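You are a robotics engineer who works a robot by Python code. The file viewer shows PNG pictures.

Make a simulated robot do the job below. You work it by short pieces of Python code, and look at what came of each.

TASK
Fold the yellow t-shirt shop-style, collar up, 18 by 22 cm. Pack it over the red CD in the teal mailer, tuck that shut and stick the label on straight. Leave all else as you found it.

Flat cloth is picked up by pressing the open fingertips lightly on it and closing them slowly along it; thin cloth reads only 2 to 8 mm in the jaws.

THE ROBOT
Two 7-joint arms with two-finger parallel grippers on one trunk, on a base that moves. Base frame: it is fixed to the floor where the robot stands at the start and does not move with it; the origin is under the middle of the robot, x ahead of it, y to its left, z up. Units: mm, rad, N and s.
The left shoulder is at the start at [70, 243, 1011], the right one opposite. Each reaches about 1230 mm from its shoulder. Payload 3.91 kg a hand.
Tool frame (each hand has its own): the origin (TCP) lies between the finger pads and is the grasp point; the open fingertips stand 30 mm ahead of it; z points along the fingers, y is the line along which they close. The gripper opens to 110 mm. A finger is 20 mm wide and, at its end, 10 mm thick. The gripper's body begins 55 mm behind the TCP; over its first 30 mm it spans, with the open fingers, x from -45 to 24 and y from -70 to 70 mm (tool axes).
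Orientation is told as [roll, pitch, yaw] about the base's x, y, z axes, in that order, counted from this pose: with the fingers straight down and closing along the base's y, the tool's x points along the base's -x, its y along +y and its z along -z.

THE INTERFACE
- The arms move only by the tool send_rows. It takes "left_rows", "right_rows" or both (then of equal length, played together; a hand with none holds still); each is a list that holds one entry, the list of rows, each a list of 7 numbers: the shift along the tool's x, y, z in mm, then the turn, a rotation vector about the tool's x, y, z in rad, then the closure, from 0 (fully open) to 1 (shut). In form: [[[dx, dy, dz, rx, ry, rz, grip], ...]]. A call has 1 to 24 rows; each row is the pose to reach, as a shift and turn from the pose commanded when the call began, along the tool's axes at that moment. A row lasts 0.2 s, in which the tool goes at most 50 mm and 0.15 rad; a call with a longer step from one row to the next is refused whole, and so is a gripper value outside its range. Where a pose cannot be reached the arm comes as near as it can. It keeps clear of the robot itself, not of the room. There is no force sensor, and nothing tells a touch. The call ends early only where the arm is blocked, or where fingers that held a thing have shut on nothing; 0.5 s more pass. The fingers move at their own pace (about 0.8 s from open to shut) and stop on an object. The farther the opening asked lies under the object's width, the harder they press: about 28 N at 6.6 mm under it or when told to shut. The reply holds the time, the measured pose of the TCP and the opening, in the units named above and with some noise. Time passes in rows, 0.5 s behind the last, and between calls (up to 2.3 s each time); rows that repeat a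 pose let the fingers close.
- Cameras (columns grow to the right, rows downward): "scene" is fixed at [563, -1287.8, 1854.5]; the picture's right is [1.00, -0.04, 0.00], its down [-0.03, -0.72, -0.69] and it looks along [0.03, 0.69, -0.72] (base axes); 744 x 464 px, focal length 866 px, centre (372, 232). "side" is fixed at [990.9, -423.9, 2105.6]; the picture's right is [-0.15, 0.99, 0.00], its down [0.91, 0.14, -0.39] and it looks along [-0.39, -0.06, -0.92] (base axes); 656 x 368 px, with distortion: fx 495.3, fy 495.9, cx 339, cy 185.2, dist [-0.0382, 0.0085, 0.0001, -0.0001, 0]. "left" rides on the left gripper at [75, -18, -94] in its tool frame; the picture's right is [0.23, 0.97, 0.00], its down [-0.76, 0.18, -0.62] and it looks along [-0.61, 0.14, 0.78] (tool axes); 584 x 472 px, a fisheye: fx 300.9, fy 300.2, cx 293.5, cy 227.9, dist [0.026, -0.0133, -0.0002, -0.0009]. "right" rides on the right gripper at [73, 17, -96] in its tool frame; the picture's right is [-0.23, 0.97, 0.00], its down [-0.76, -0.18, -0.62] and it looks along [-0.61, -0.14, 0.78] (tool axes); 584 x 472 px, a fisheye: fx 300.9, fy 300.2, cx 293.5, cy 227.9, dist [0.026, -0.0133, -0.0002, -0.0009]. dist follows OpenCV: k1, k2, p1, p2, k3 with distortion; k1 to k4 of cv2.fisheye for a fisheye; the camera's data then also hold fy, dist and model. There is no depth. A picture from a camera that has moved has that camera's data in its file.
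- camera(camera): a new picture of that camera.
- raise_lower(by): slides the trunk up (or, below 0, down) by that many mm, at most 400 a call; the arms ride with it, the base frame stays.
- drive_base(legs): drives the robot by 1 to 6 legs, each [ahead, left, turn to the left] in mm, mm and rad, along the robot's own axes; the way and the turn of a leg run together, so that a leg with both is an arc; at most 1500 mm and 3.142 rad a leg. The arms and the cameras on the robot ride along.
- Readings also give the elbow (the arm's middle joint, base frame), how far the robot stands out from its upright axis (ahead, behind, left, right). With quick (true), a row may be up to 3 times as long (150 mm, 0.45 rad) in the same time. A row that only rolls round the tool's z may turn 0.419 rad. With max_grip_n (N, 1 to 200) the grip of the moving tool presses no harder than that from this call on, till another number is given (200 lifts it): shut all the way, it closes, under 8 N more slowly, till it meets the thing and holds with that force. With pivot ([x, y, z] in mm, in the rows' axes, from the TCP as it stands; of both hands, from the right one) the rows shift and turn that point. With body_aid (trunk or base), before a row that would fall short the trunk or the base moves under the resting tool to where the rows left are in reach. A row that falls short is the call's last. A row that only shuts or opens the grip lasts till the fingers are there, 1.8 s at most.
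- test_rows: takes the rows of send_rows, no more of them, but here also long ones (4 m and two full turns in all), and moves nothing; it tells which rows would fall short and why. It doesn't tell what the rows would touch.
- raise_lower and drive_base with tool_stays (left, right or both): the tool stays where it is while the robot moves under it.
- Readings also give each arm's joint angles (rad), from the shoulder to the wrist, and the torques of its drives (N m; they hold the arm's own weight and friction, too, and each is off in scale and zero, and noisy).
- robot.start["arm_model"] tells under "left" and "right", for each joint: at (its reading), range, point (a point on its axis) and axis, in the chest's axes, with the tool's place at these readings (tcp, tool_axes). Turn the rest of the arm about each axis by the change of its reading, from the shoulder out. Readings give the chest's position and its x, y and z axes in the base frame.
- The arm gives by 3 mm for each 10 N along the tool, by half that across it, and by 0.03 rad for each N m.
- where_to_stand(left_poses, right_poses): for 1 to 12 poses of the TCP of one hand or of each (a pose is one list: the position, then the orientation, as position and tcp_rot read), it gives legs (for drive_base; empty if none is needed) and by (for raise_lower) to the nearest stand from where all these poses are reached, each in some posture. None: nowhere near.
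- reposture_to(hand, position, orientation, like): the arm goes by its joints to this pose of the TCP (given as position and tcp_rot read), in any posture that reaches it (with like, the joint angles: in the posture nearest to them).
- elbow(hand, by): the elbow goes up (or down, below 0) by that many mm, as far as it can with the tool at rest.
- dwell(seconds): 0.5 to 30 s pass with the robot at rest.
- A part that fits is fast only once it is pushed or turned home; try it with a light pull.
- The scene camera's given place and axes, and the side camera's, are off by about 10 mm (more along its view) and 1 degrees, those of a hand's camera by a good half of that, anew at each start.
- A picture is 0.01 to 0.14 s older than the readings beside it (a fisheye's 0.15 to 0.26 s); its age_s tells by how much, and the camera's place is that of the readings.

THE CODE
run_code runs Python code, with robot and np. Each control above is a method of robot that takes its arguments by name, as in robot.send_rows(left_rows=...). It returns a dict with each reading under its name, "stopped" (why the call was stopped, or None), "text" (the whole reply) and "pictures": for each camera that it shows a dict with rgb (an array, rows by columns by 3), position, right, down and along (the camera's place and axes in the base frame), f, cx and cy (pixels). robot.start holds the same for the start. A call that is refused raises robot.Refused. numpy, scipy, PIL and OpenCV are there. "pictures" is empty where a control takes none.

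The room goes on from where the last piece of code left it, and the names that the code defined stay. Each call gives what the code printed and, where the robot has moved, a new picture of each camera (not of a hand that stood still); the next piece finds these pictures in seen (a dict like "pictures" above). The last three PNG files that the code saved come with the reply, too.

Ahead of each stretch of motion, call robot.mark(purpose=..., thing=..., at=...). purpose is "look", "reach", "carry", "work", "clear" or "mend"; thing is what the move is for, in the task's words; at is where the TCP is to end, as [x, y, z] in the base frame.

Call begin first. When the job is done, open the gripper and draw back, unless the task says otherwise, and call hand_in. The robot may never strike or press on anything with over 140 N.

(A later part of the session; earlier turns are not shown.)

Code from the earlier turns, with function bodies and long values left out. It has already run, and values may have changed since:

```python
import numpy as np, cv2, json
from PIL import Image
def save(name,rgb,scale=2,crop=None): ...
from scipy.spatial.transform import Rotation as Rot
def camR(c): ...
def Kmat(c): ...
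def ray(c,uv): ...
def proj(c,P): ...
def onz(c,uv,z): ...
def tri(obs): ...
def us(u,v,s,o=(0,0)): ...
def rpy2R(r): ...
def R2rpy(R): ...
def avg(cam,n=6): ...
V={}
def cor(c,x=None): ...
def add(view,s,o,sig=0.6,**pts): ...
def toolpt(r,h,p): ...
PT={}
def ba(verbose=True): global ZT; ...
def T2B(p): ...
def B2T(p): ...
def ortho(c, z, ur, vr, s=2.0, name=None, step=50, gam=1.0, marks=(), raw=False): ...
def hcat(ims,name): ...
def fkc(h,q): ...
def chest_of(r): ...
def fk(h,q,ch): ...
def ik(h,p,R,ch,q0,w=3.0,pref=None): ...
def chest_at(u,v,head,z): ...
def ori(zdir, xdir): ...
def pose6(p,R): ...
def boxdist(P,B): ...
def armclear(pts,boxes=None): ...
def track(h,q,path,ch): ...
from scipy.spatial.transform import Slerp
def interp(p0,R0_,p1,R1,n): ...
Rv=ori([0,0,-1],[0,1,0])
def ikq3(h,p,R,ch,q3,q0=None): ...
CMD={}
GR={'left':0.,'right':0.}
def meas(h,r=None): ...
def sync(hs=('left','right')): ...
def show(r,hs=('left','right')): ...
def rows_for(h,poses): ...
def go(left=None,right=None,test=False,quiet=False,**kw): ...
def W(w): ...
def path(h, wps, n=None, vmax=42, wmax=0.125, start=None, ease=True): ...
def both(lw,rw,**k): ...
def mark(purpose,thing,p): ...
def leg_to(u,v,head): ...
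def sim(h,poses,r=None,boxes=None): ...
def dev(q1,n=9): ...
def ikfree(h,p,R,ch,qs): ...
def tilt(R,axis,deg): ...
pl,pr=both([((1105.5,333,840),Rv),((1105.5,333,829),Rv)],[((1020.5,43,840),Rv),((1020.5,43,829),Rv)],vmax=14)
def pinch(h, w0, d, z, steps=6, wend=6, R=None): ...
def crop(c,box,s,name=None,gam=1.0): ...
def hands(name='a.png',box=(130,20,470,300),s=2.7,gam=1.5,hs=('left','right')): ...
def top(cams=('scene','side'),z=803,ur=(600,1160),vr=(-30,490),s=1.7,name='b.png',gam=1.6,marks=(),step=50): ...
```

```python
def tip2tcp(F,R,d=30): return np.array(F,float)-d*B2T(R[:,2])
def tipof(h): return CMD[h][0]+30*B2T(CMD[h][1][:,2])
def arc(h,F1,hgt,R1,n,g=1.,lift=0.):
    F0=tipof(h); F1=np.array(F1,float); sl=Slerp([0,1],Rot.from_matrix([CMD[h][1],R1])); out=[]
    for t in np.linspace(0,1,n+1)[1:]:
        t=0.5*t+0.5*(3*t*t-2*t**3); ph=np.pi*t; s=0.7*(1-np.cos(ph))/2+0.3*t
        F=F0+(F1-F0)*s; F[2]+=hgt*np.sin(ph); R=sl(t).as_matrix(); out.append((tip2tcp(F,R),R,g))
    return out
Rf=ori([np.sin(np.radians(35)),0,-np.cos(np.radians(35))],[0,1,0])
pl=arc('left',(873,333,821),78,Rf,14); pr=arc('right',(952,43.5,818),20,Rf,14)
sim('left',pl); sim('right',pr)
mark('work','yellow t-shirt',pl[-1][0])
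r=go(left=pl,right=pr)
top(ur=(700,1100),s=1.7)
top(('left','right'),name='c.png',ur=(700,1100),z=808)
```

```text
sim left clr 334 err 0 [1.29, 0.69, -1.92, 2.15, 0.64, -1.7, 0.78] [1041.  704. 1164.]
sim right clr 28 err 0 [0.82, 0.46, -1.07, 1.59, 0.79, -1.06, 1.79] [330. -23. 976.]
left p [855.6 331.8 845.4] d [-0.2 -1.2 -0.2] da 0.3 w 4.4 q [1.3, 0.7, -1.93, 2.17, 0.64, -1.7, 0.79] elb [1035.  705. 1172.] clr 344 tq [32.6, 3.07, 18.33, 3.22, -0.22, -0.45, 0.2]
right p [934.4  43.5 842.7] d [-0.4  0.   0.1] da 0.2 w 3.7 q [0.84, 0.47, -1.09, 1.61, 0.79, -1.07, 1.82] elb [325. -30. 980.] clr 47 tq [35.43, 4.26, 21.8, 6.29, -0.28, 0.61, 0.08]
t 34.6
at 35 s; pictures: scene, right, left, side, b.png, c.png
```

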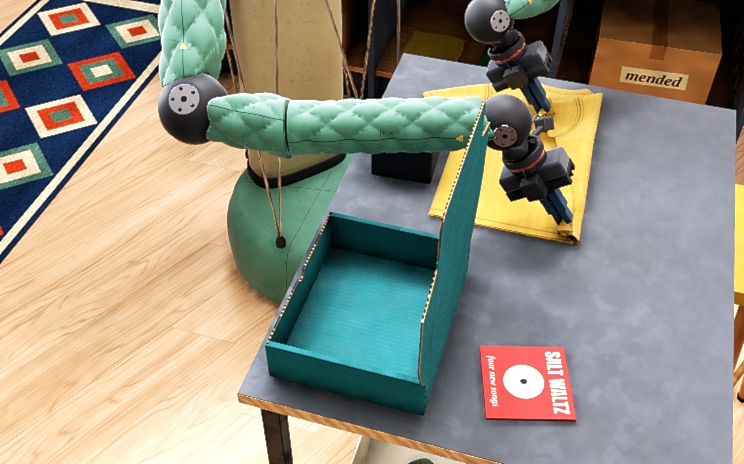

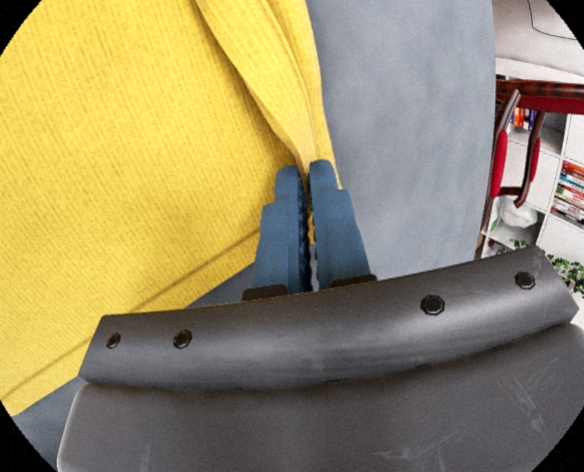

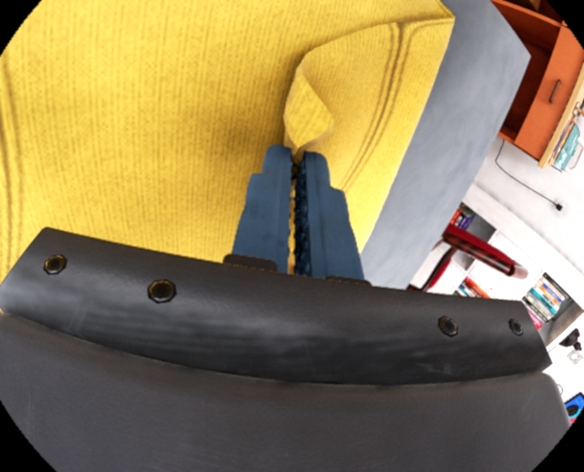

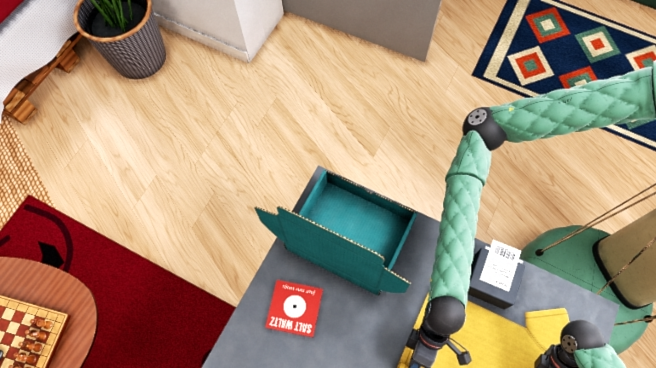

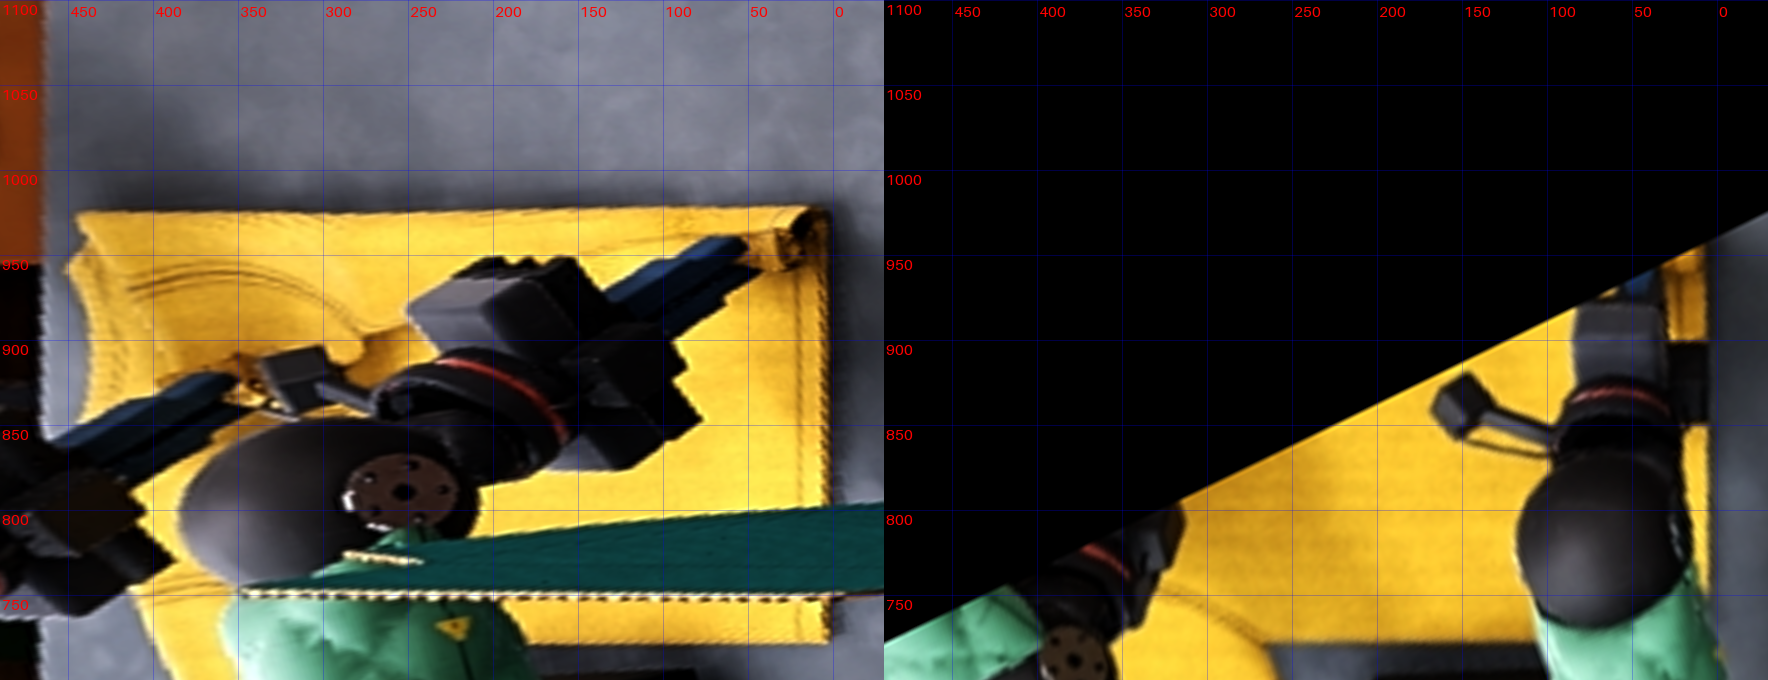

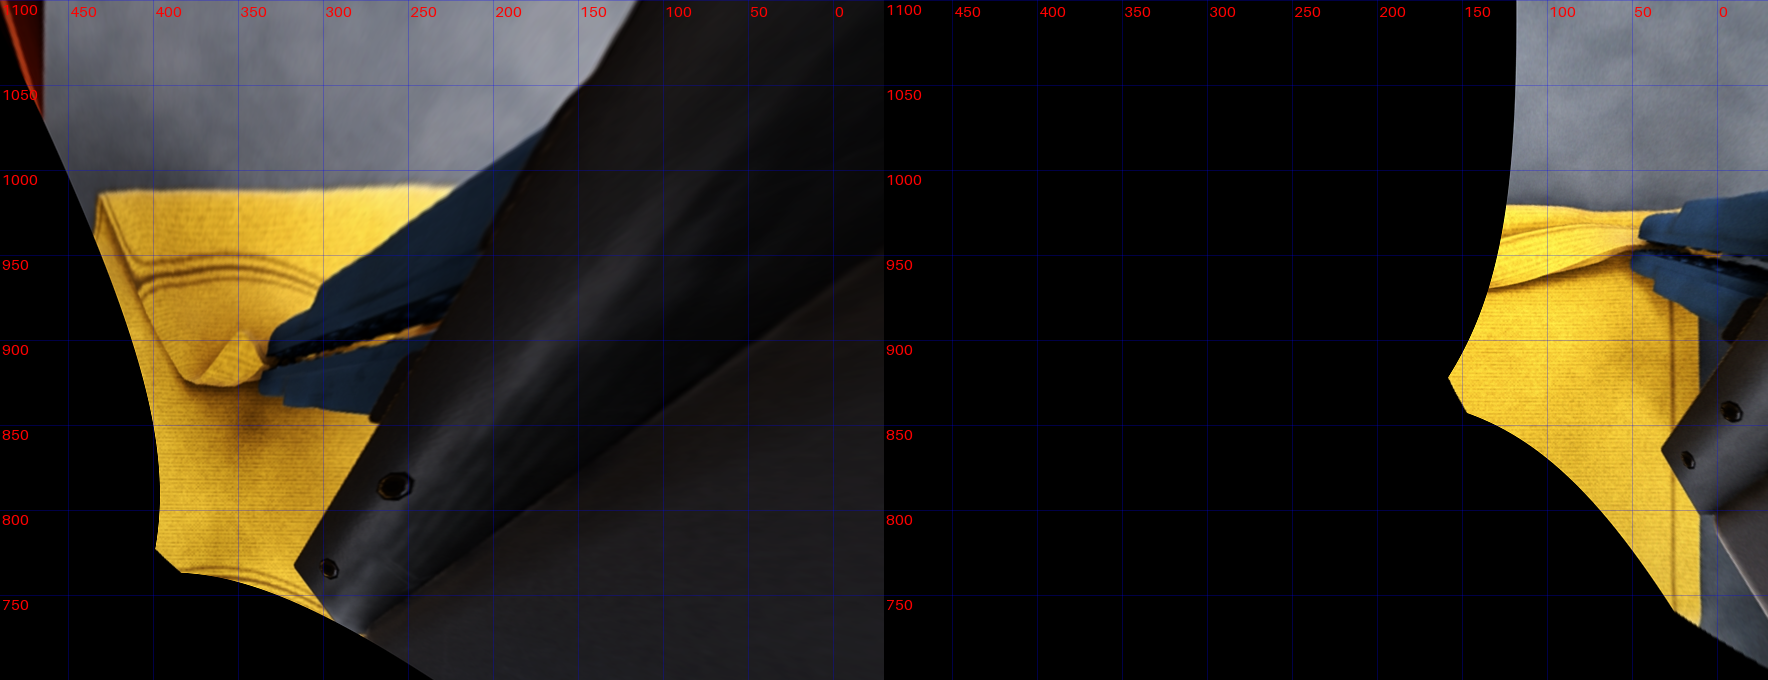

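```python
def rel(h,d): return CMD[h][0]+np.array(d,float)
l0=[(rel('left',(0,0,3)),Rf,W(18)),(rel('left',(-3,0,6)),Rf,W(32)),(rel('left',(-10,0,11)),Rf,W(40))]
r0=[(rel('right',(0,0,3)),Rf,W(18)),(rel('right',(-3,0,6)),Rf,W(30)),(rel('right',(-10,0,11)),Rf,W(36))]
lw=[(rel('left',(-40,0,40)),Rf,W(43)),((720,331,905),Rv),((668,331,880),Rv,W(43))]
rw=[(rel('right',(-40,3,38)),Rf,W(37)),((790,48,900),Rv),((747,40,880),Rv,W(37))]
n=10
pl=l0+path('left',lw,n=n,start=l0[-1]); pr=r0+path('right',rw,n=n,start=r0[-1])
sim('left',pl); sim('right',pr); print(go(left=pl,right=pr,test=True))
mark('reach','yellow t-shirt',[668,331,829])
r=go(left=pl,right=pr)
top(('scene',),ur=(600,1050),s=3,gam=1.8)
top(('left','right'),name='c.png',ur=(600,1050),z=803)
```

```text
sim left clr 340 err 0 [1.18, 0.64, -1.72, 2.29, 1.09, -1.51, 0.86] [1022.  681. 1119.]
sim right clr 41 err 0 [0.92, 0.65, -1.17, 1.83, 1.08, -1.67, 1.89] [ 263.  -84. 1039.]
every row is in reach
left p [667.6 328.5 878.7] d [-0.4 -2.5 -1.3] da 0.3 w 42.6 q [1.18, 0.63, -1.72, 2.3, 1.07, -1.52, 0.87] elb [1018.  680. 1122.] clr 364 tq [30.89, 3.77, 18.15, 4.64, 0.17, -0.04, 0.09]
right p [746.3  39.7 880.3] d [-0.7 -0.3  0.3] da 0.2 w 35.9 q [0.92, 0.65, -1.17, 1.85, 1.07, -1.68, 1.9] elb [ 257.  -85. 1041.] clr 70 tq [34.58, 6.1, 23.73, 5.36, -0.25, -0.52, 0.1]
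t 37.9
at 38 s; pictures: scene, right, left, side, b.png, c.png
```

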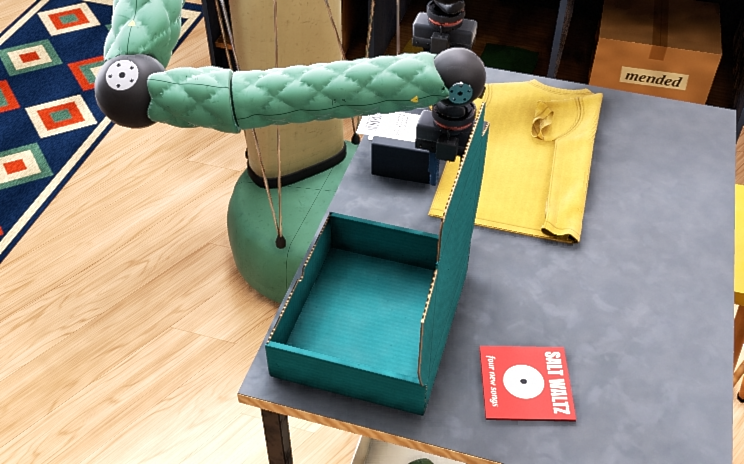

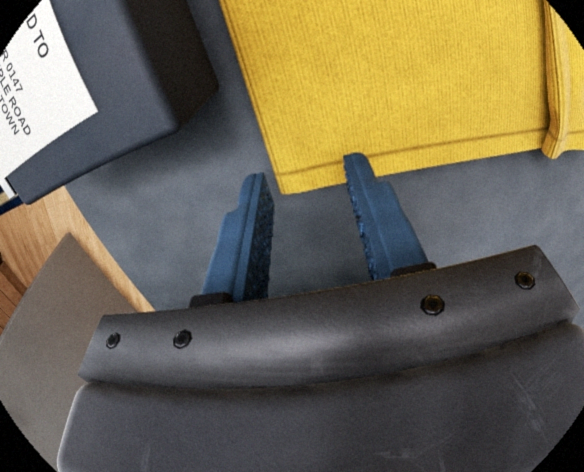

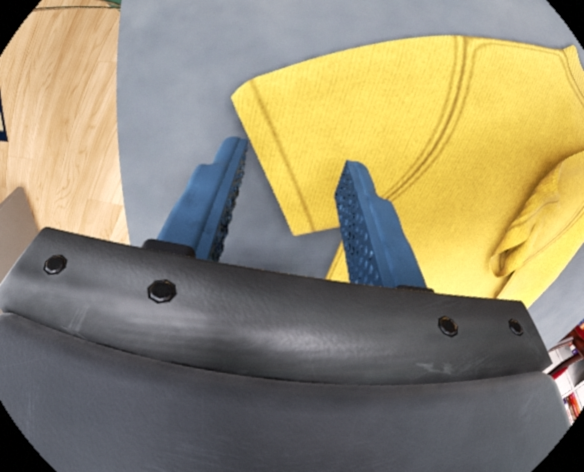

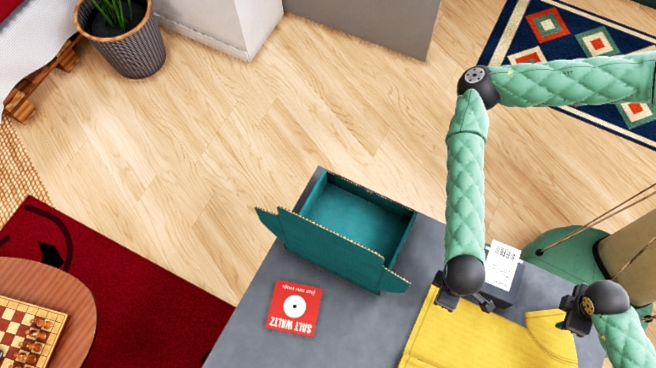

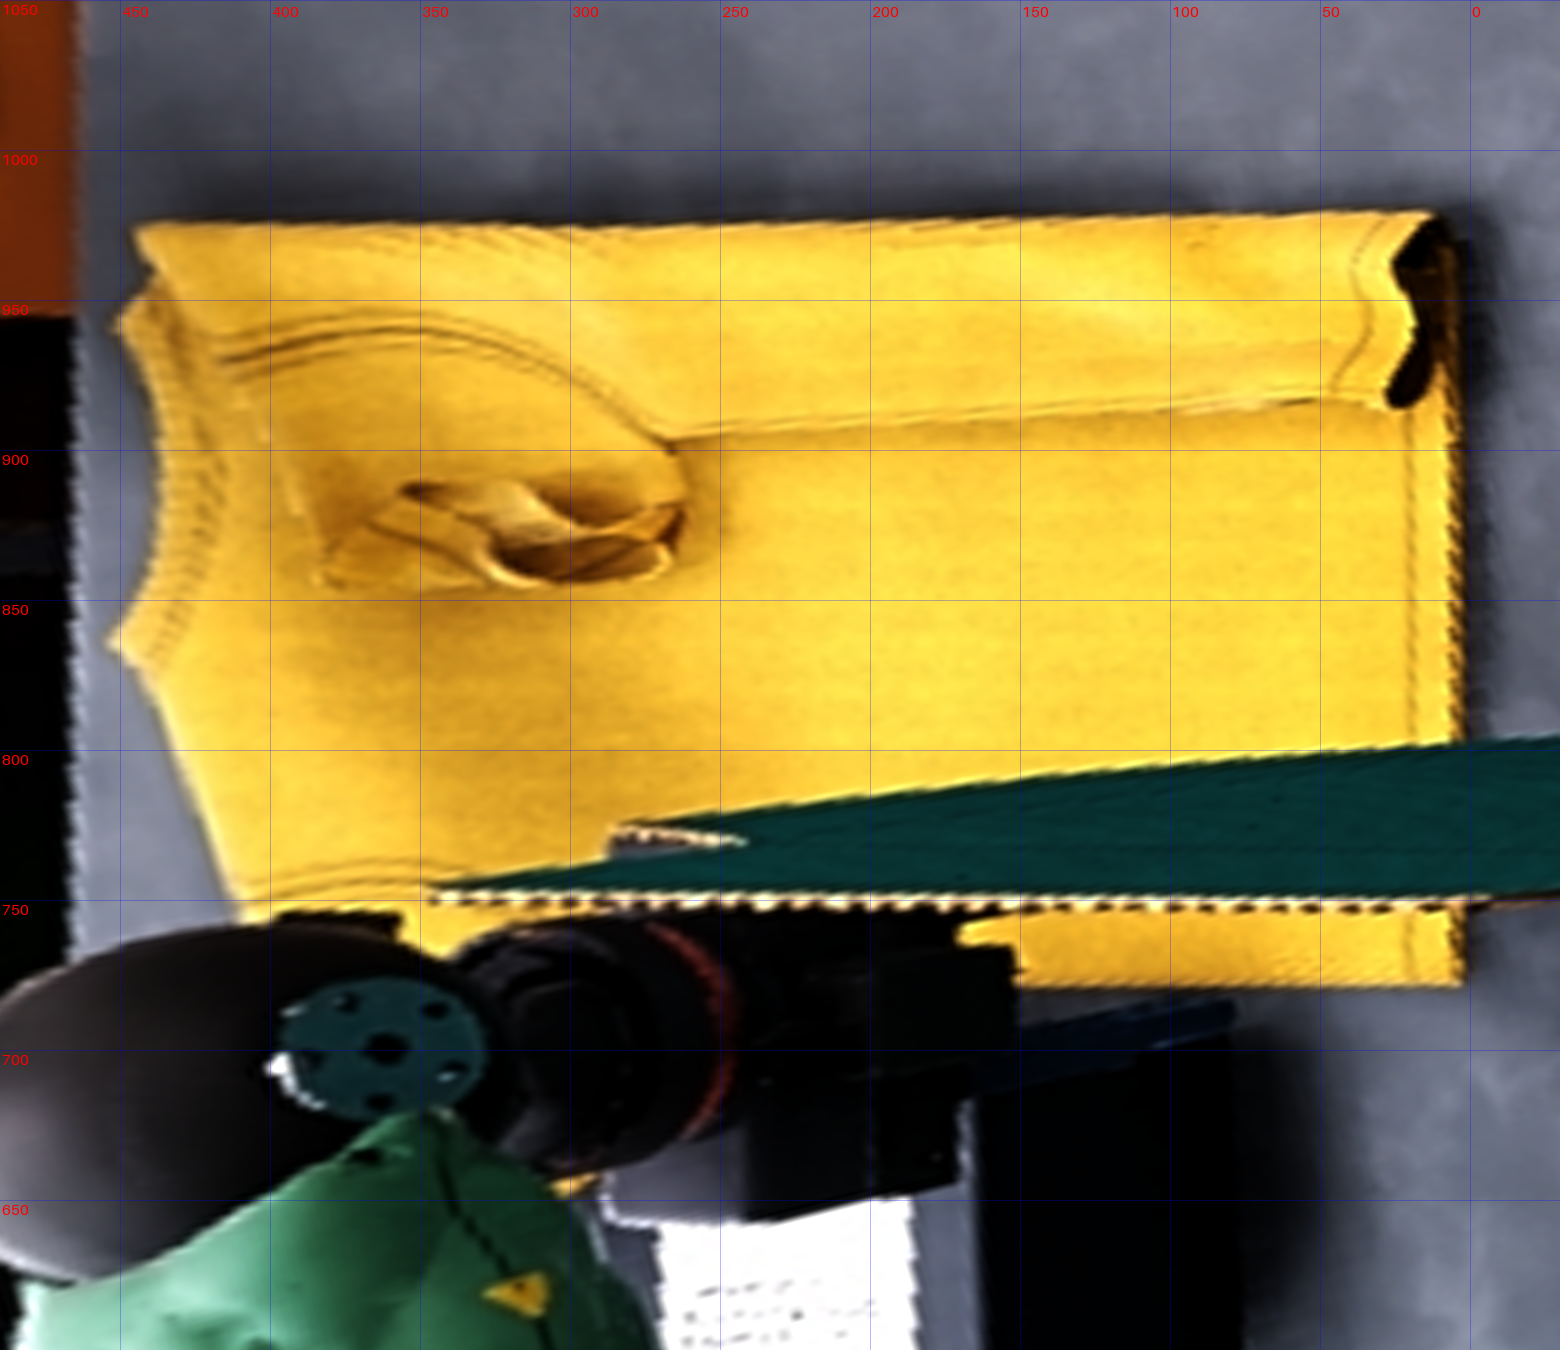

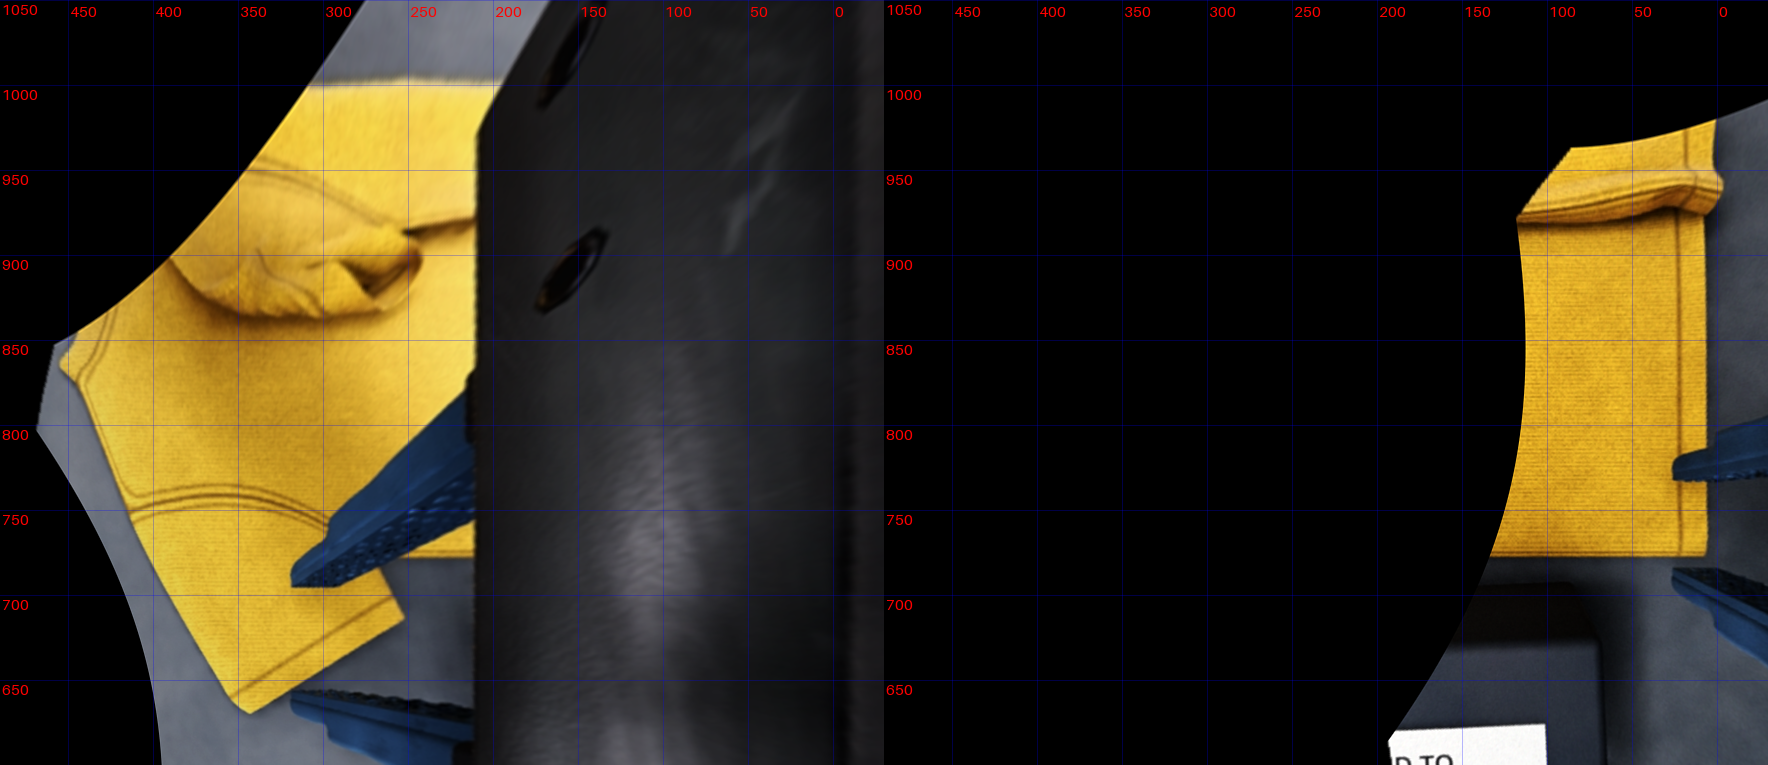

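```python
V['scene'],_=avg('scene',8); V['left'],_=avg('left',8)
hcat([crop(V['scene'],(500,70,620,260),6,gam=2.2),crop(V['left'],(460,120,584,310),6,gam=1.8)],'a.png')
```

```text
at 38 s; pictures: a.png
```

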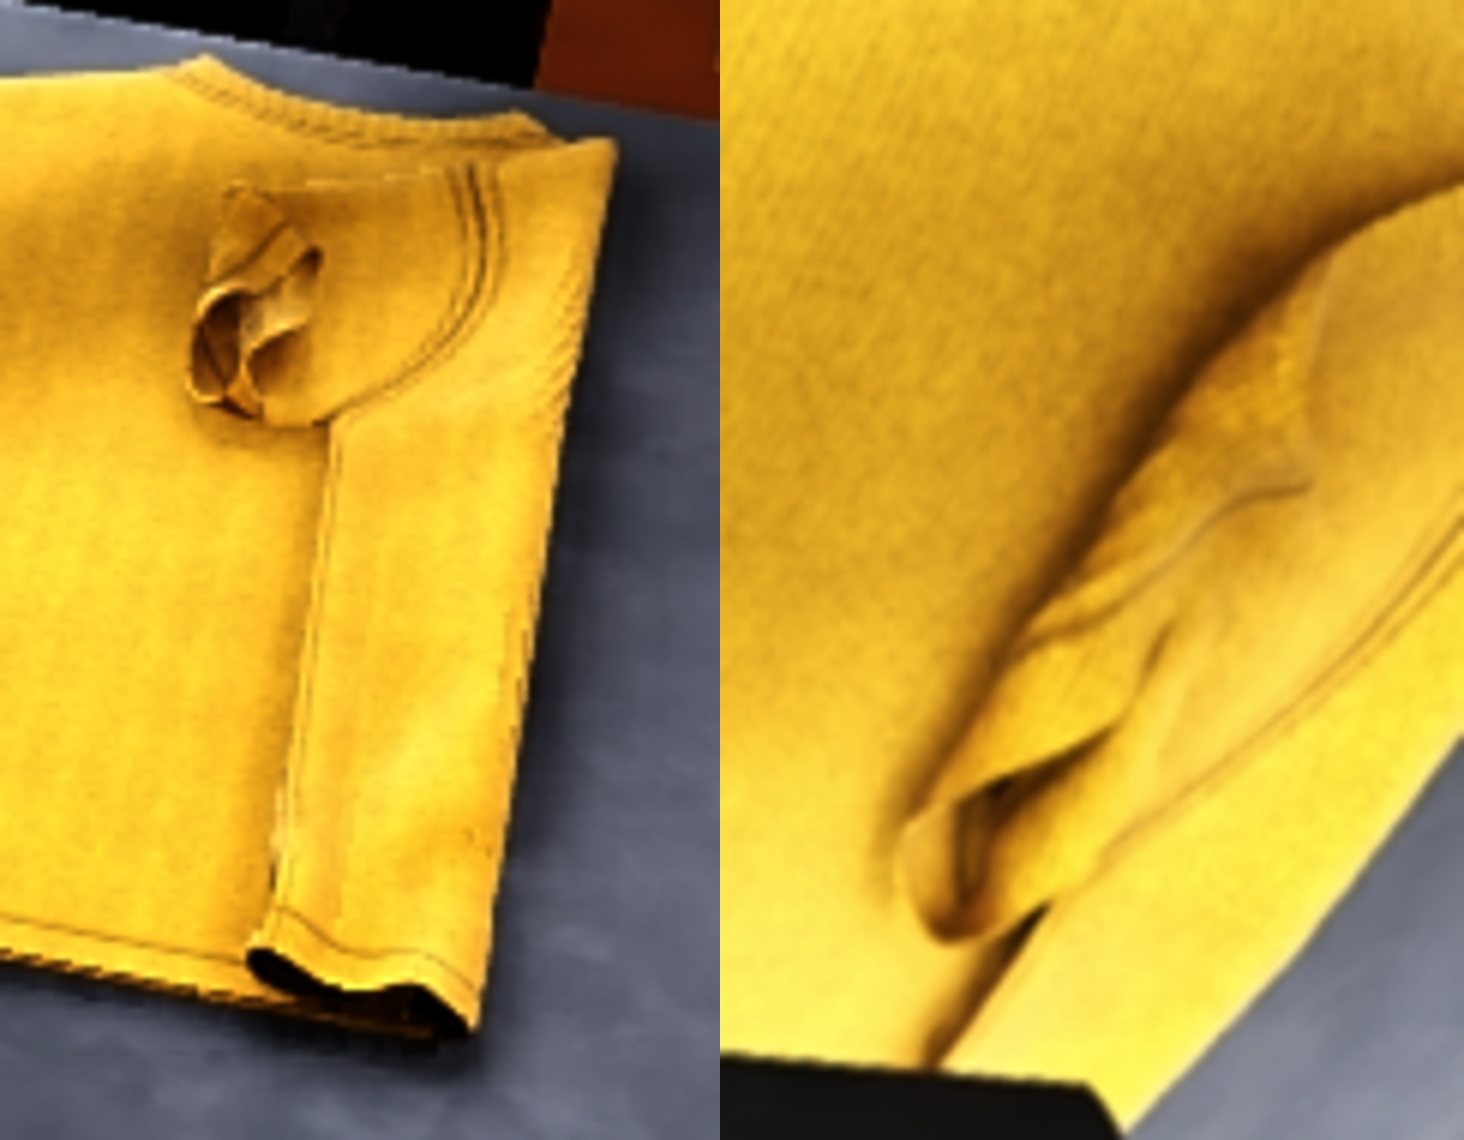

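```python
def pinch(h,w0,d,z,steps=6,wend=4.5,lead=0.6):
    p0,Rr=CMD[h]; ws=list(np.linspace(w0,13,steps))+[wend,wend,wend]; out=[]
    for i in range(1,steps+2):
        wl=ws[i]+lead*(ws[i+1]-ws[i]); p=p0+np.array(d,float)*(w0-wl)/2; p[2]=z
        out.append((p,Rr,W(ws[i]) if i<steps else 1.))
    return out
sync(['left'])
pl,pr=both([((661,333,842),Rv,W(35)),((661,333,830),Rv,W(35))],[((746,40,842),Rv,W(37)),((746,40,830),Rv,W(37))],vmax=14)
r=go(left=pl,right=pr)
hands()
```

```text
left p [660.6 333.  832.4] d [-0.4  0.   2.4] da 0.3 w 34.5 q [1.12, 0.63, -1.75, 2.26, 1.0, -1.47, 0.86] elb [1008.  687. 1095.] clr 370 tq [27.86, 4.16, 14.75, 3.22, 0.15, -0.1, 0.09]
right p [745.4  40.  832.3] d [-0.6  0.   2.3] da 0.3 w 35.9 q [0.88, 0.64, -1.19, 1.8, 1.02, -1.62, 1.88] elb [ 253.  -74. 1022.] clr 70 tq [28.98, 7.55, 18.72, 4.35, -0.04, -0.35, 0.03]
t 39.7
at 40 s; pictures: scene, right, left, side, a.png
```

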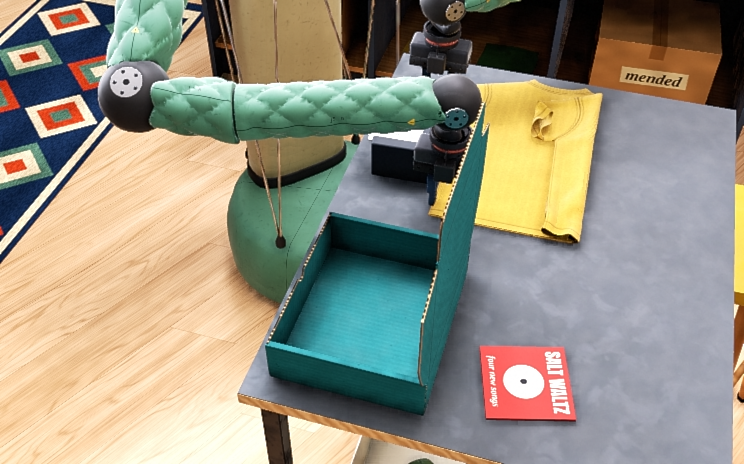

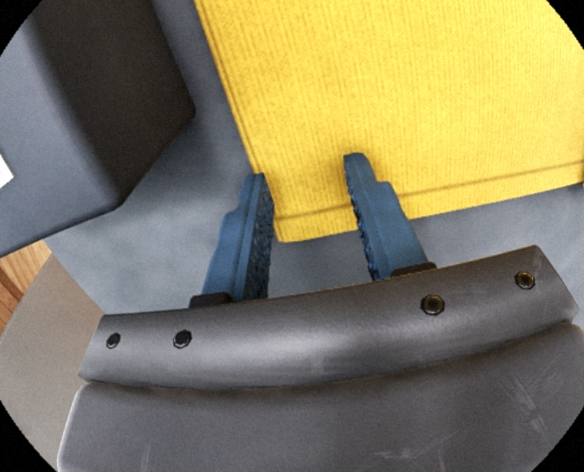

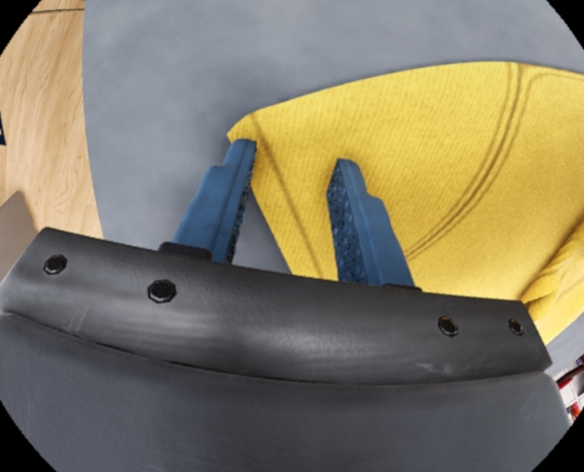

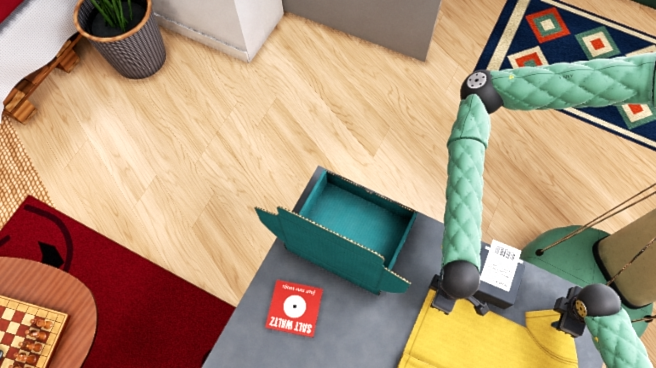

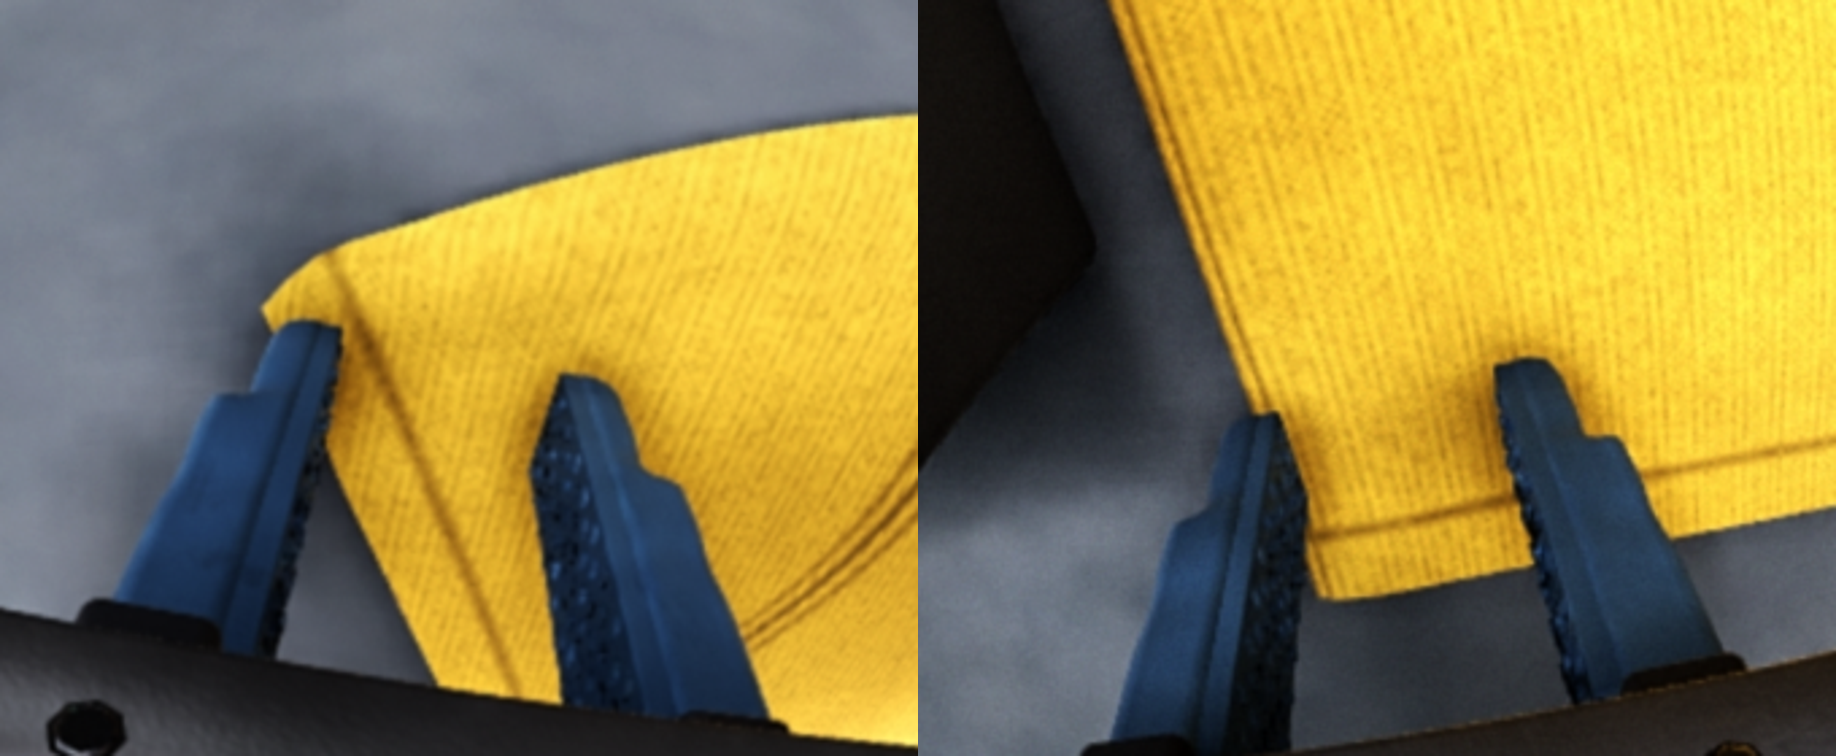

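```python
mark('work','yellow t-shirt',[676,333,830])
r=go(left=pinch('left',34.5,(1,0,0),830.5),right=pinch('right',36,(1,0,0),830.5))
hands()
top(('scene','side'),ur=(600,1050))
```

```text
left p [674.5 332.5 832.7] d [-1.5 -0.5  2.2] da 0.2 w 4.6 q [1.13, 0.65, -1.76, 2.25, 1.01, -1.46, 0.83] elb [1013.  694. 1102.] clr 364 tq [29.73, 3.69, 15.95, 3.81, -0.06, -0.14, 0.23]
right p [760.3  39.6 832.4] d [-1.4 -0.4  1.9] da 0.1 w 4.8 q [0.89, 0.62, -1.18, 1.77, 1.02, -1.62, 1.87] elb [ 268.  -71. 1020.] clr 61 tq [30.67, 6.13, 19.6, 5.94, -0.09, 0.47, 0.21]
t 41.4
at 41 s; pictures: scene, right, left, side, a.png, b.png
```

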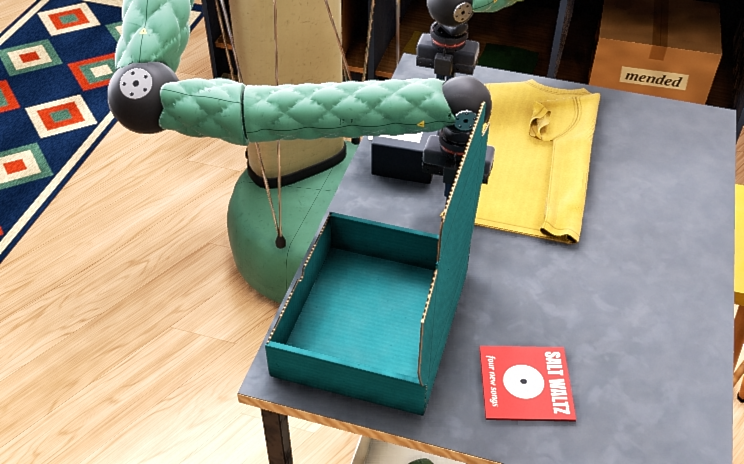

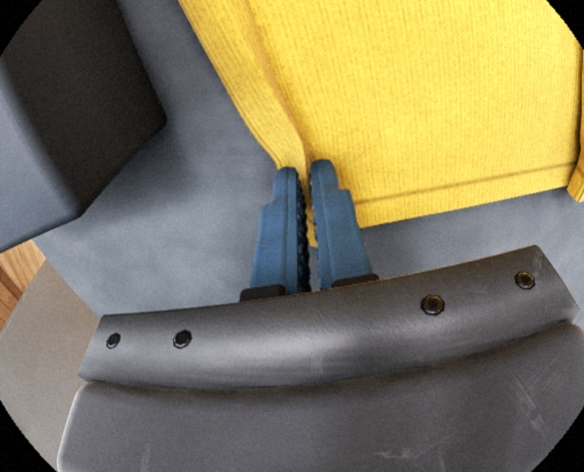

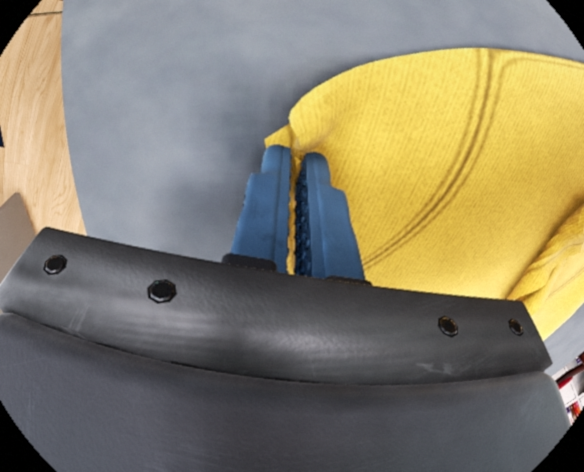

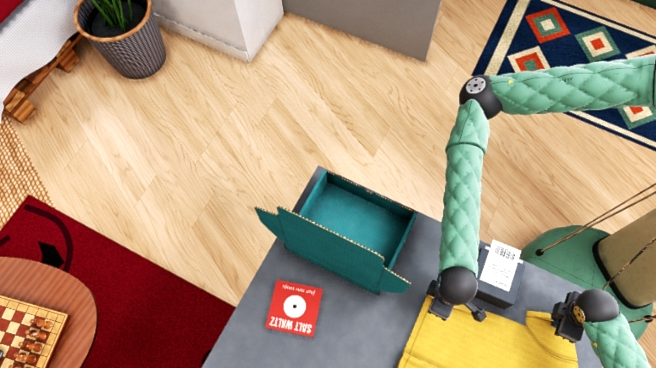

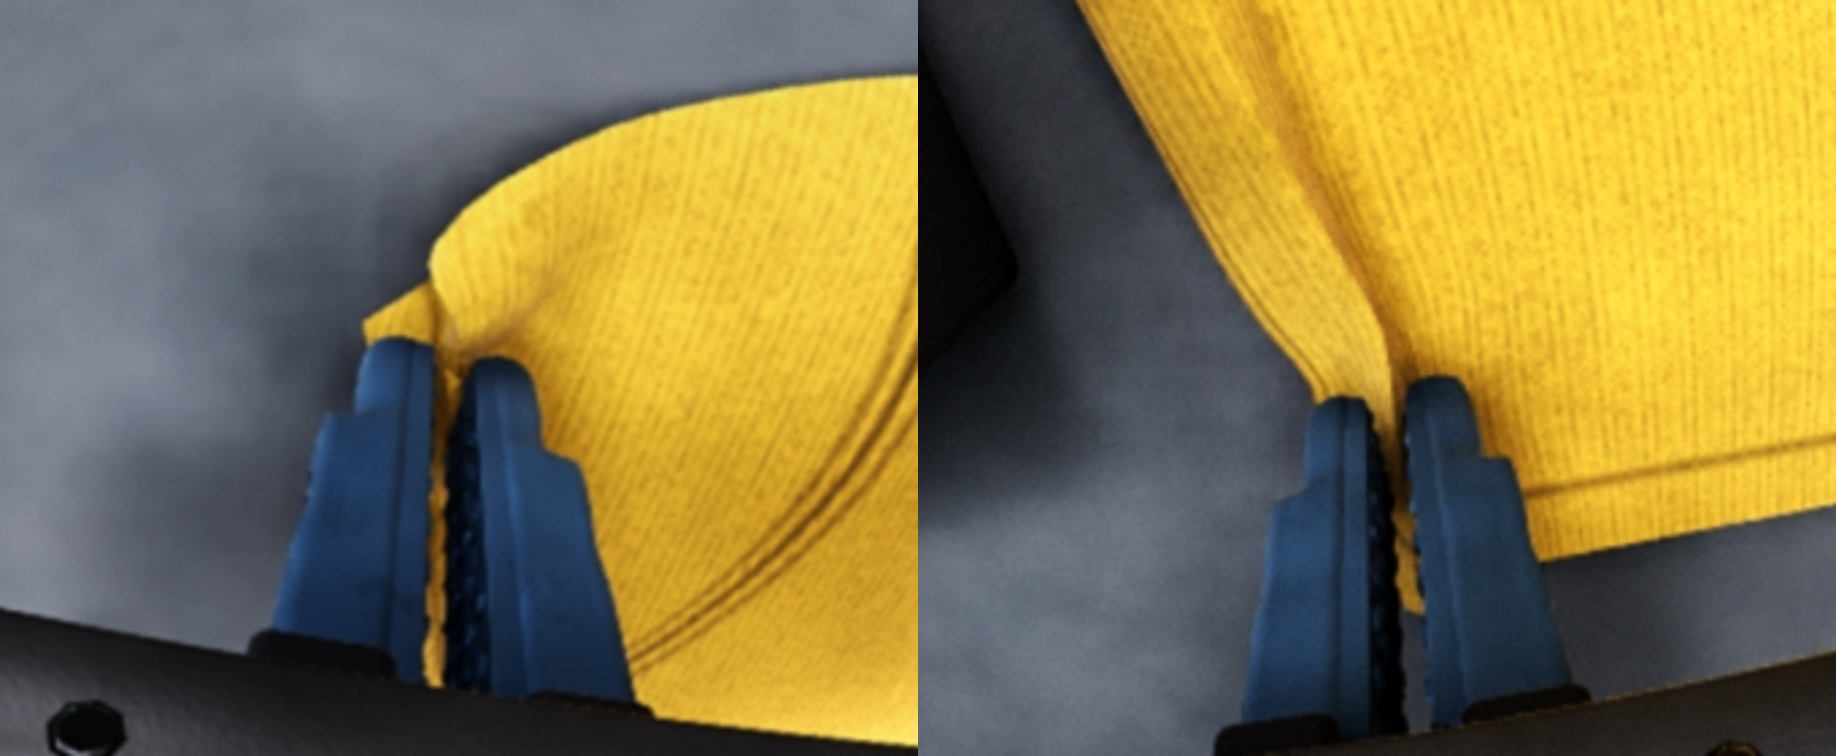

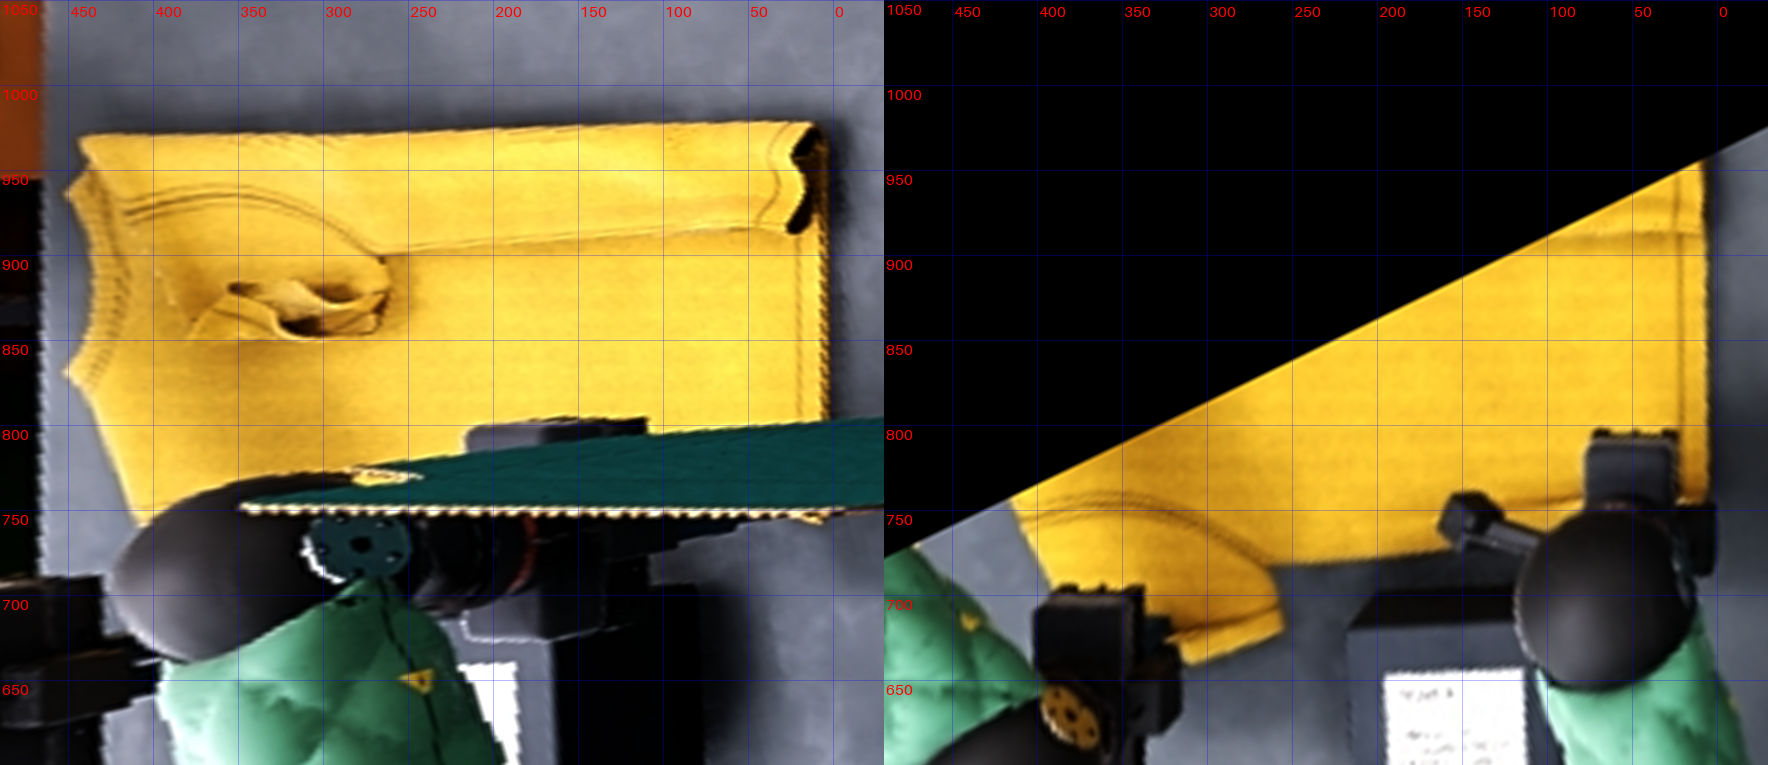

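```python
sd_=lambda a:np.sin(np.radians(a)); cd_=lambda a:np.cos(np.radians(a))
Rnl=ori([-sd_(48),0,-cd_(48)],[0,1,0]); Rnr=ori([-sd_(22),-0.10,-cd_(22)],[0,1,0])
pl=arc('left',(899,333,832),78,Rnl,15); pr=arc('right',(833,40,818),25,Rnr,15)
sim('left',pl); sim('right',pr); t=go(left=pl,right=pr,test=True); print(t)
if t.startswith('every'):
    mark('work','yellow t-shirt',pl[-1][0])
    r=go(left=pl,right=pr)
    top(ur=(700,1100),s=1.7)
    top(('left','right'),name='c.png',ur=(700,1100),z=808)
```

```text
sim left clr 335 err 0 [1.04, 0.86, -1.45, 1.66, 2.05, -1.42, -0.2] [1017.  813. 1113.]
sim right clr 39 err 0 [1.05, 0.35, -1.31, 1.4, 1.08, -1.94, 1.81] [ 424.  -32. 1050.]
every row is in reach
left p [921.3 334.3 852. ] d [ 0.   1.3 -0.1] da 0.3 w 4.1 q [1.06, 0.88, -1.47, 1.69, 2.06, -1.4, -0.19] elb [1017.  821. 1123.] clr 412 tq [32.86, 8.53, 21.94, 1.65, 0.78, -0.24, 0.21]
right p [844.2  43.6 845.9] d [0.  0.6 0.2] da 0.4 w 4.6 q [1.2, 0.39, -1.53, 1.44, 1.25, -1.82, 1.89] elb [ 429.  -62. 1113.] clr 38 tq [41.72, 0.71, 24.35, 3.83, -0.17, -0.81, 0.27]
t 44.9
at 45 s; pictures: scene, right, left, side, b.png, c.png
```

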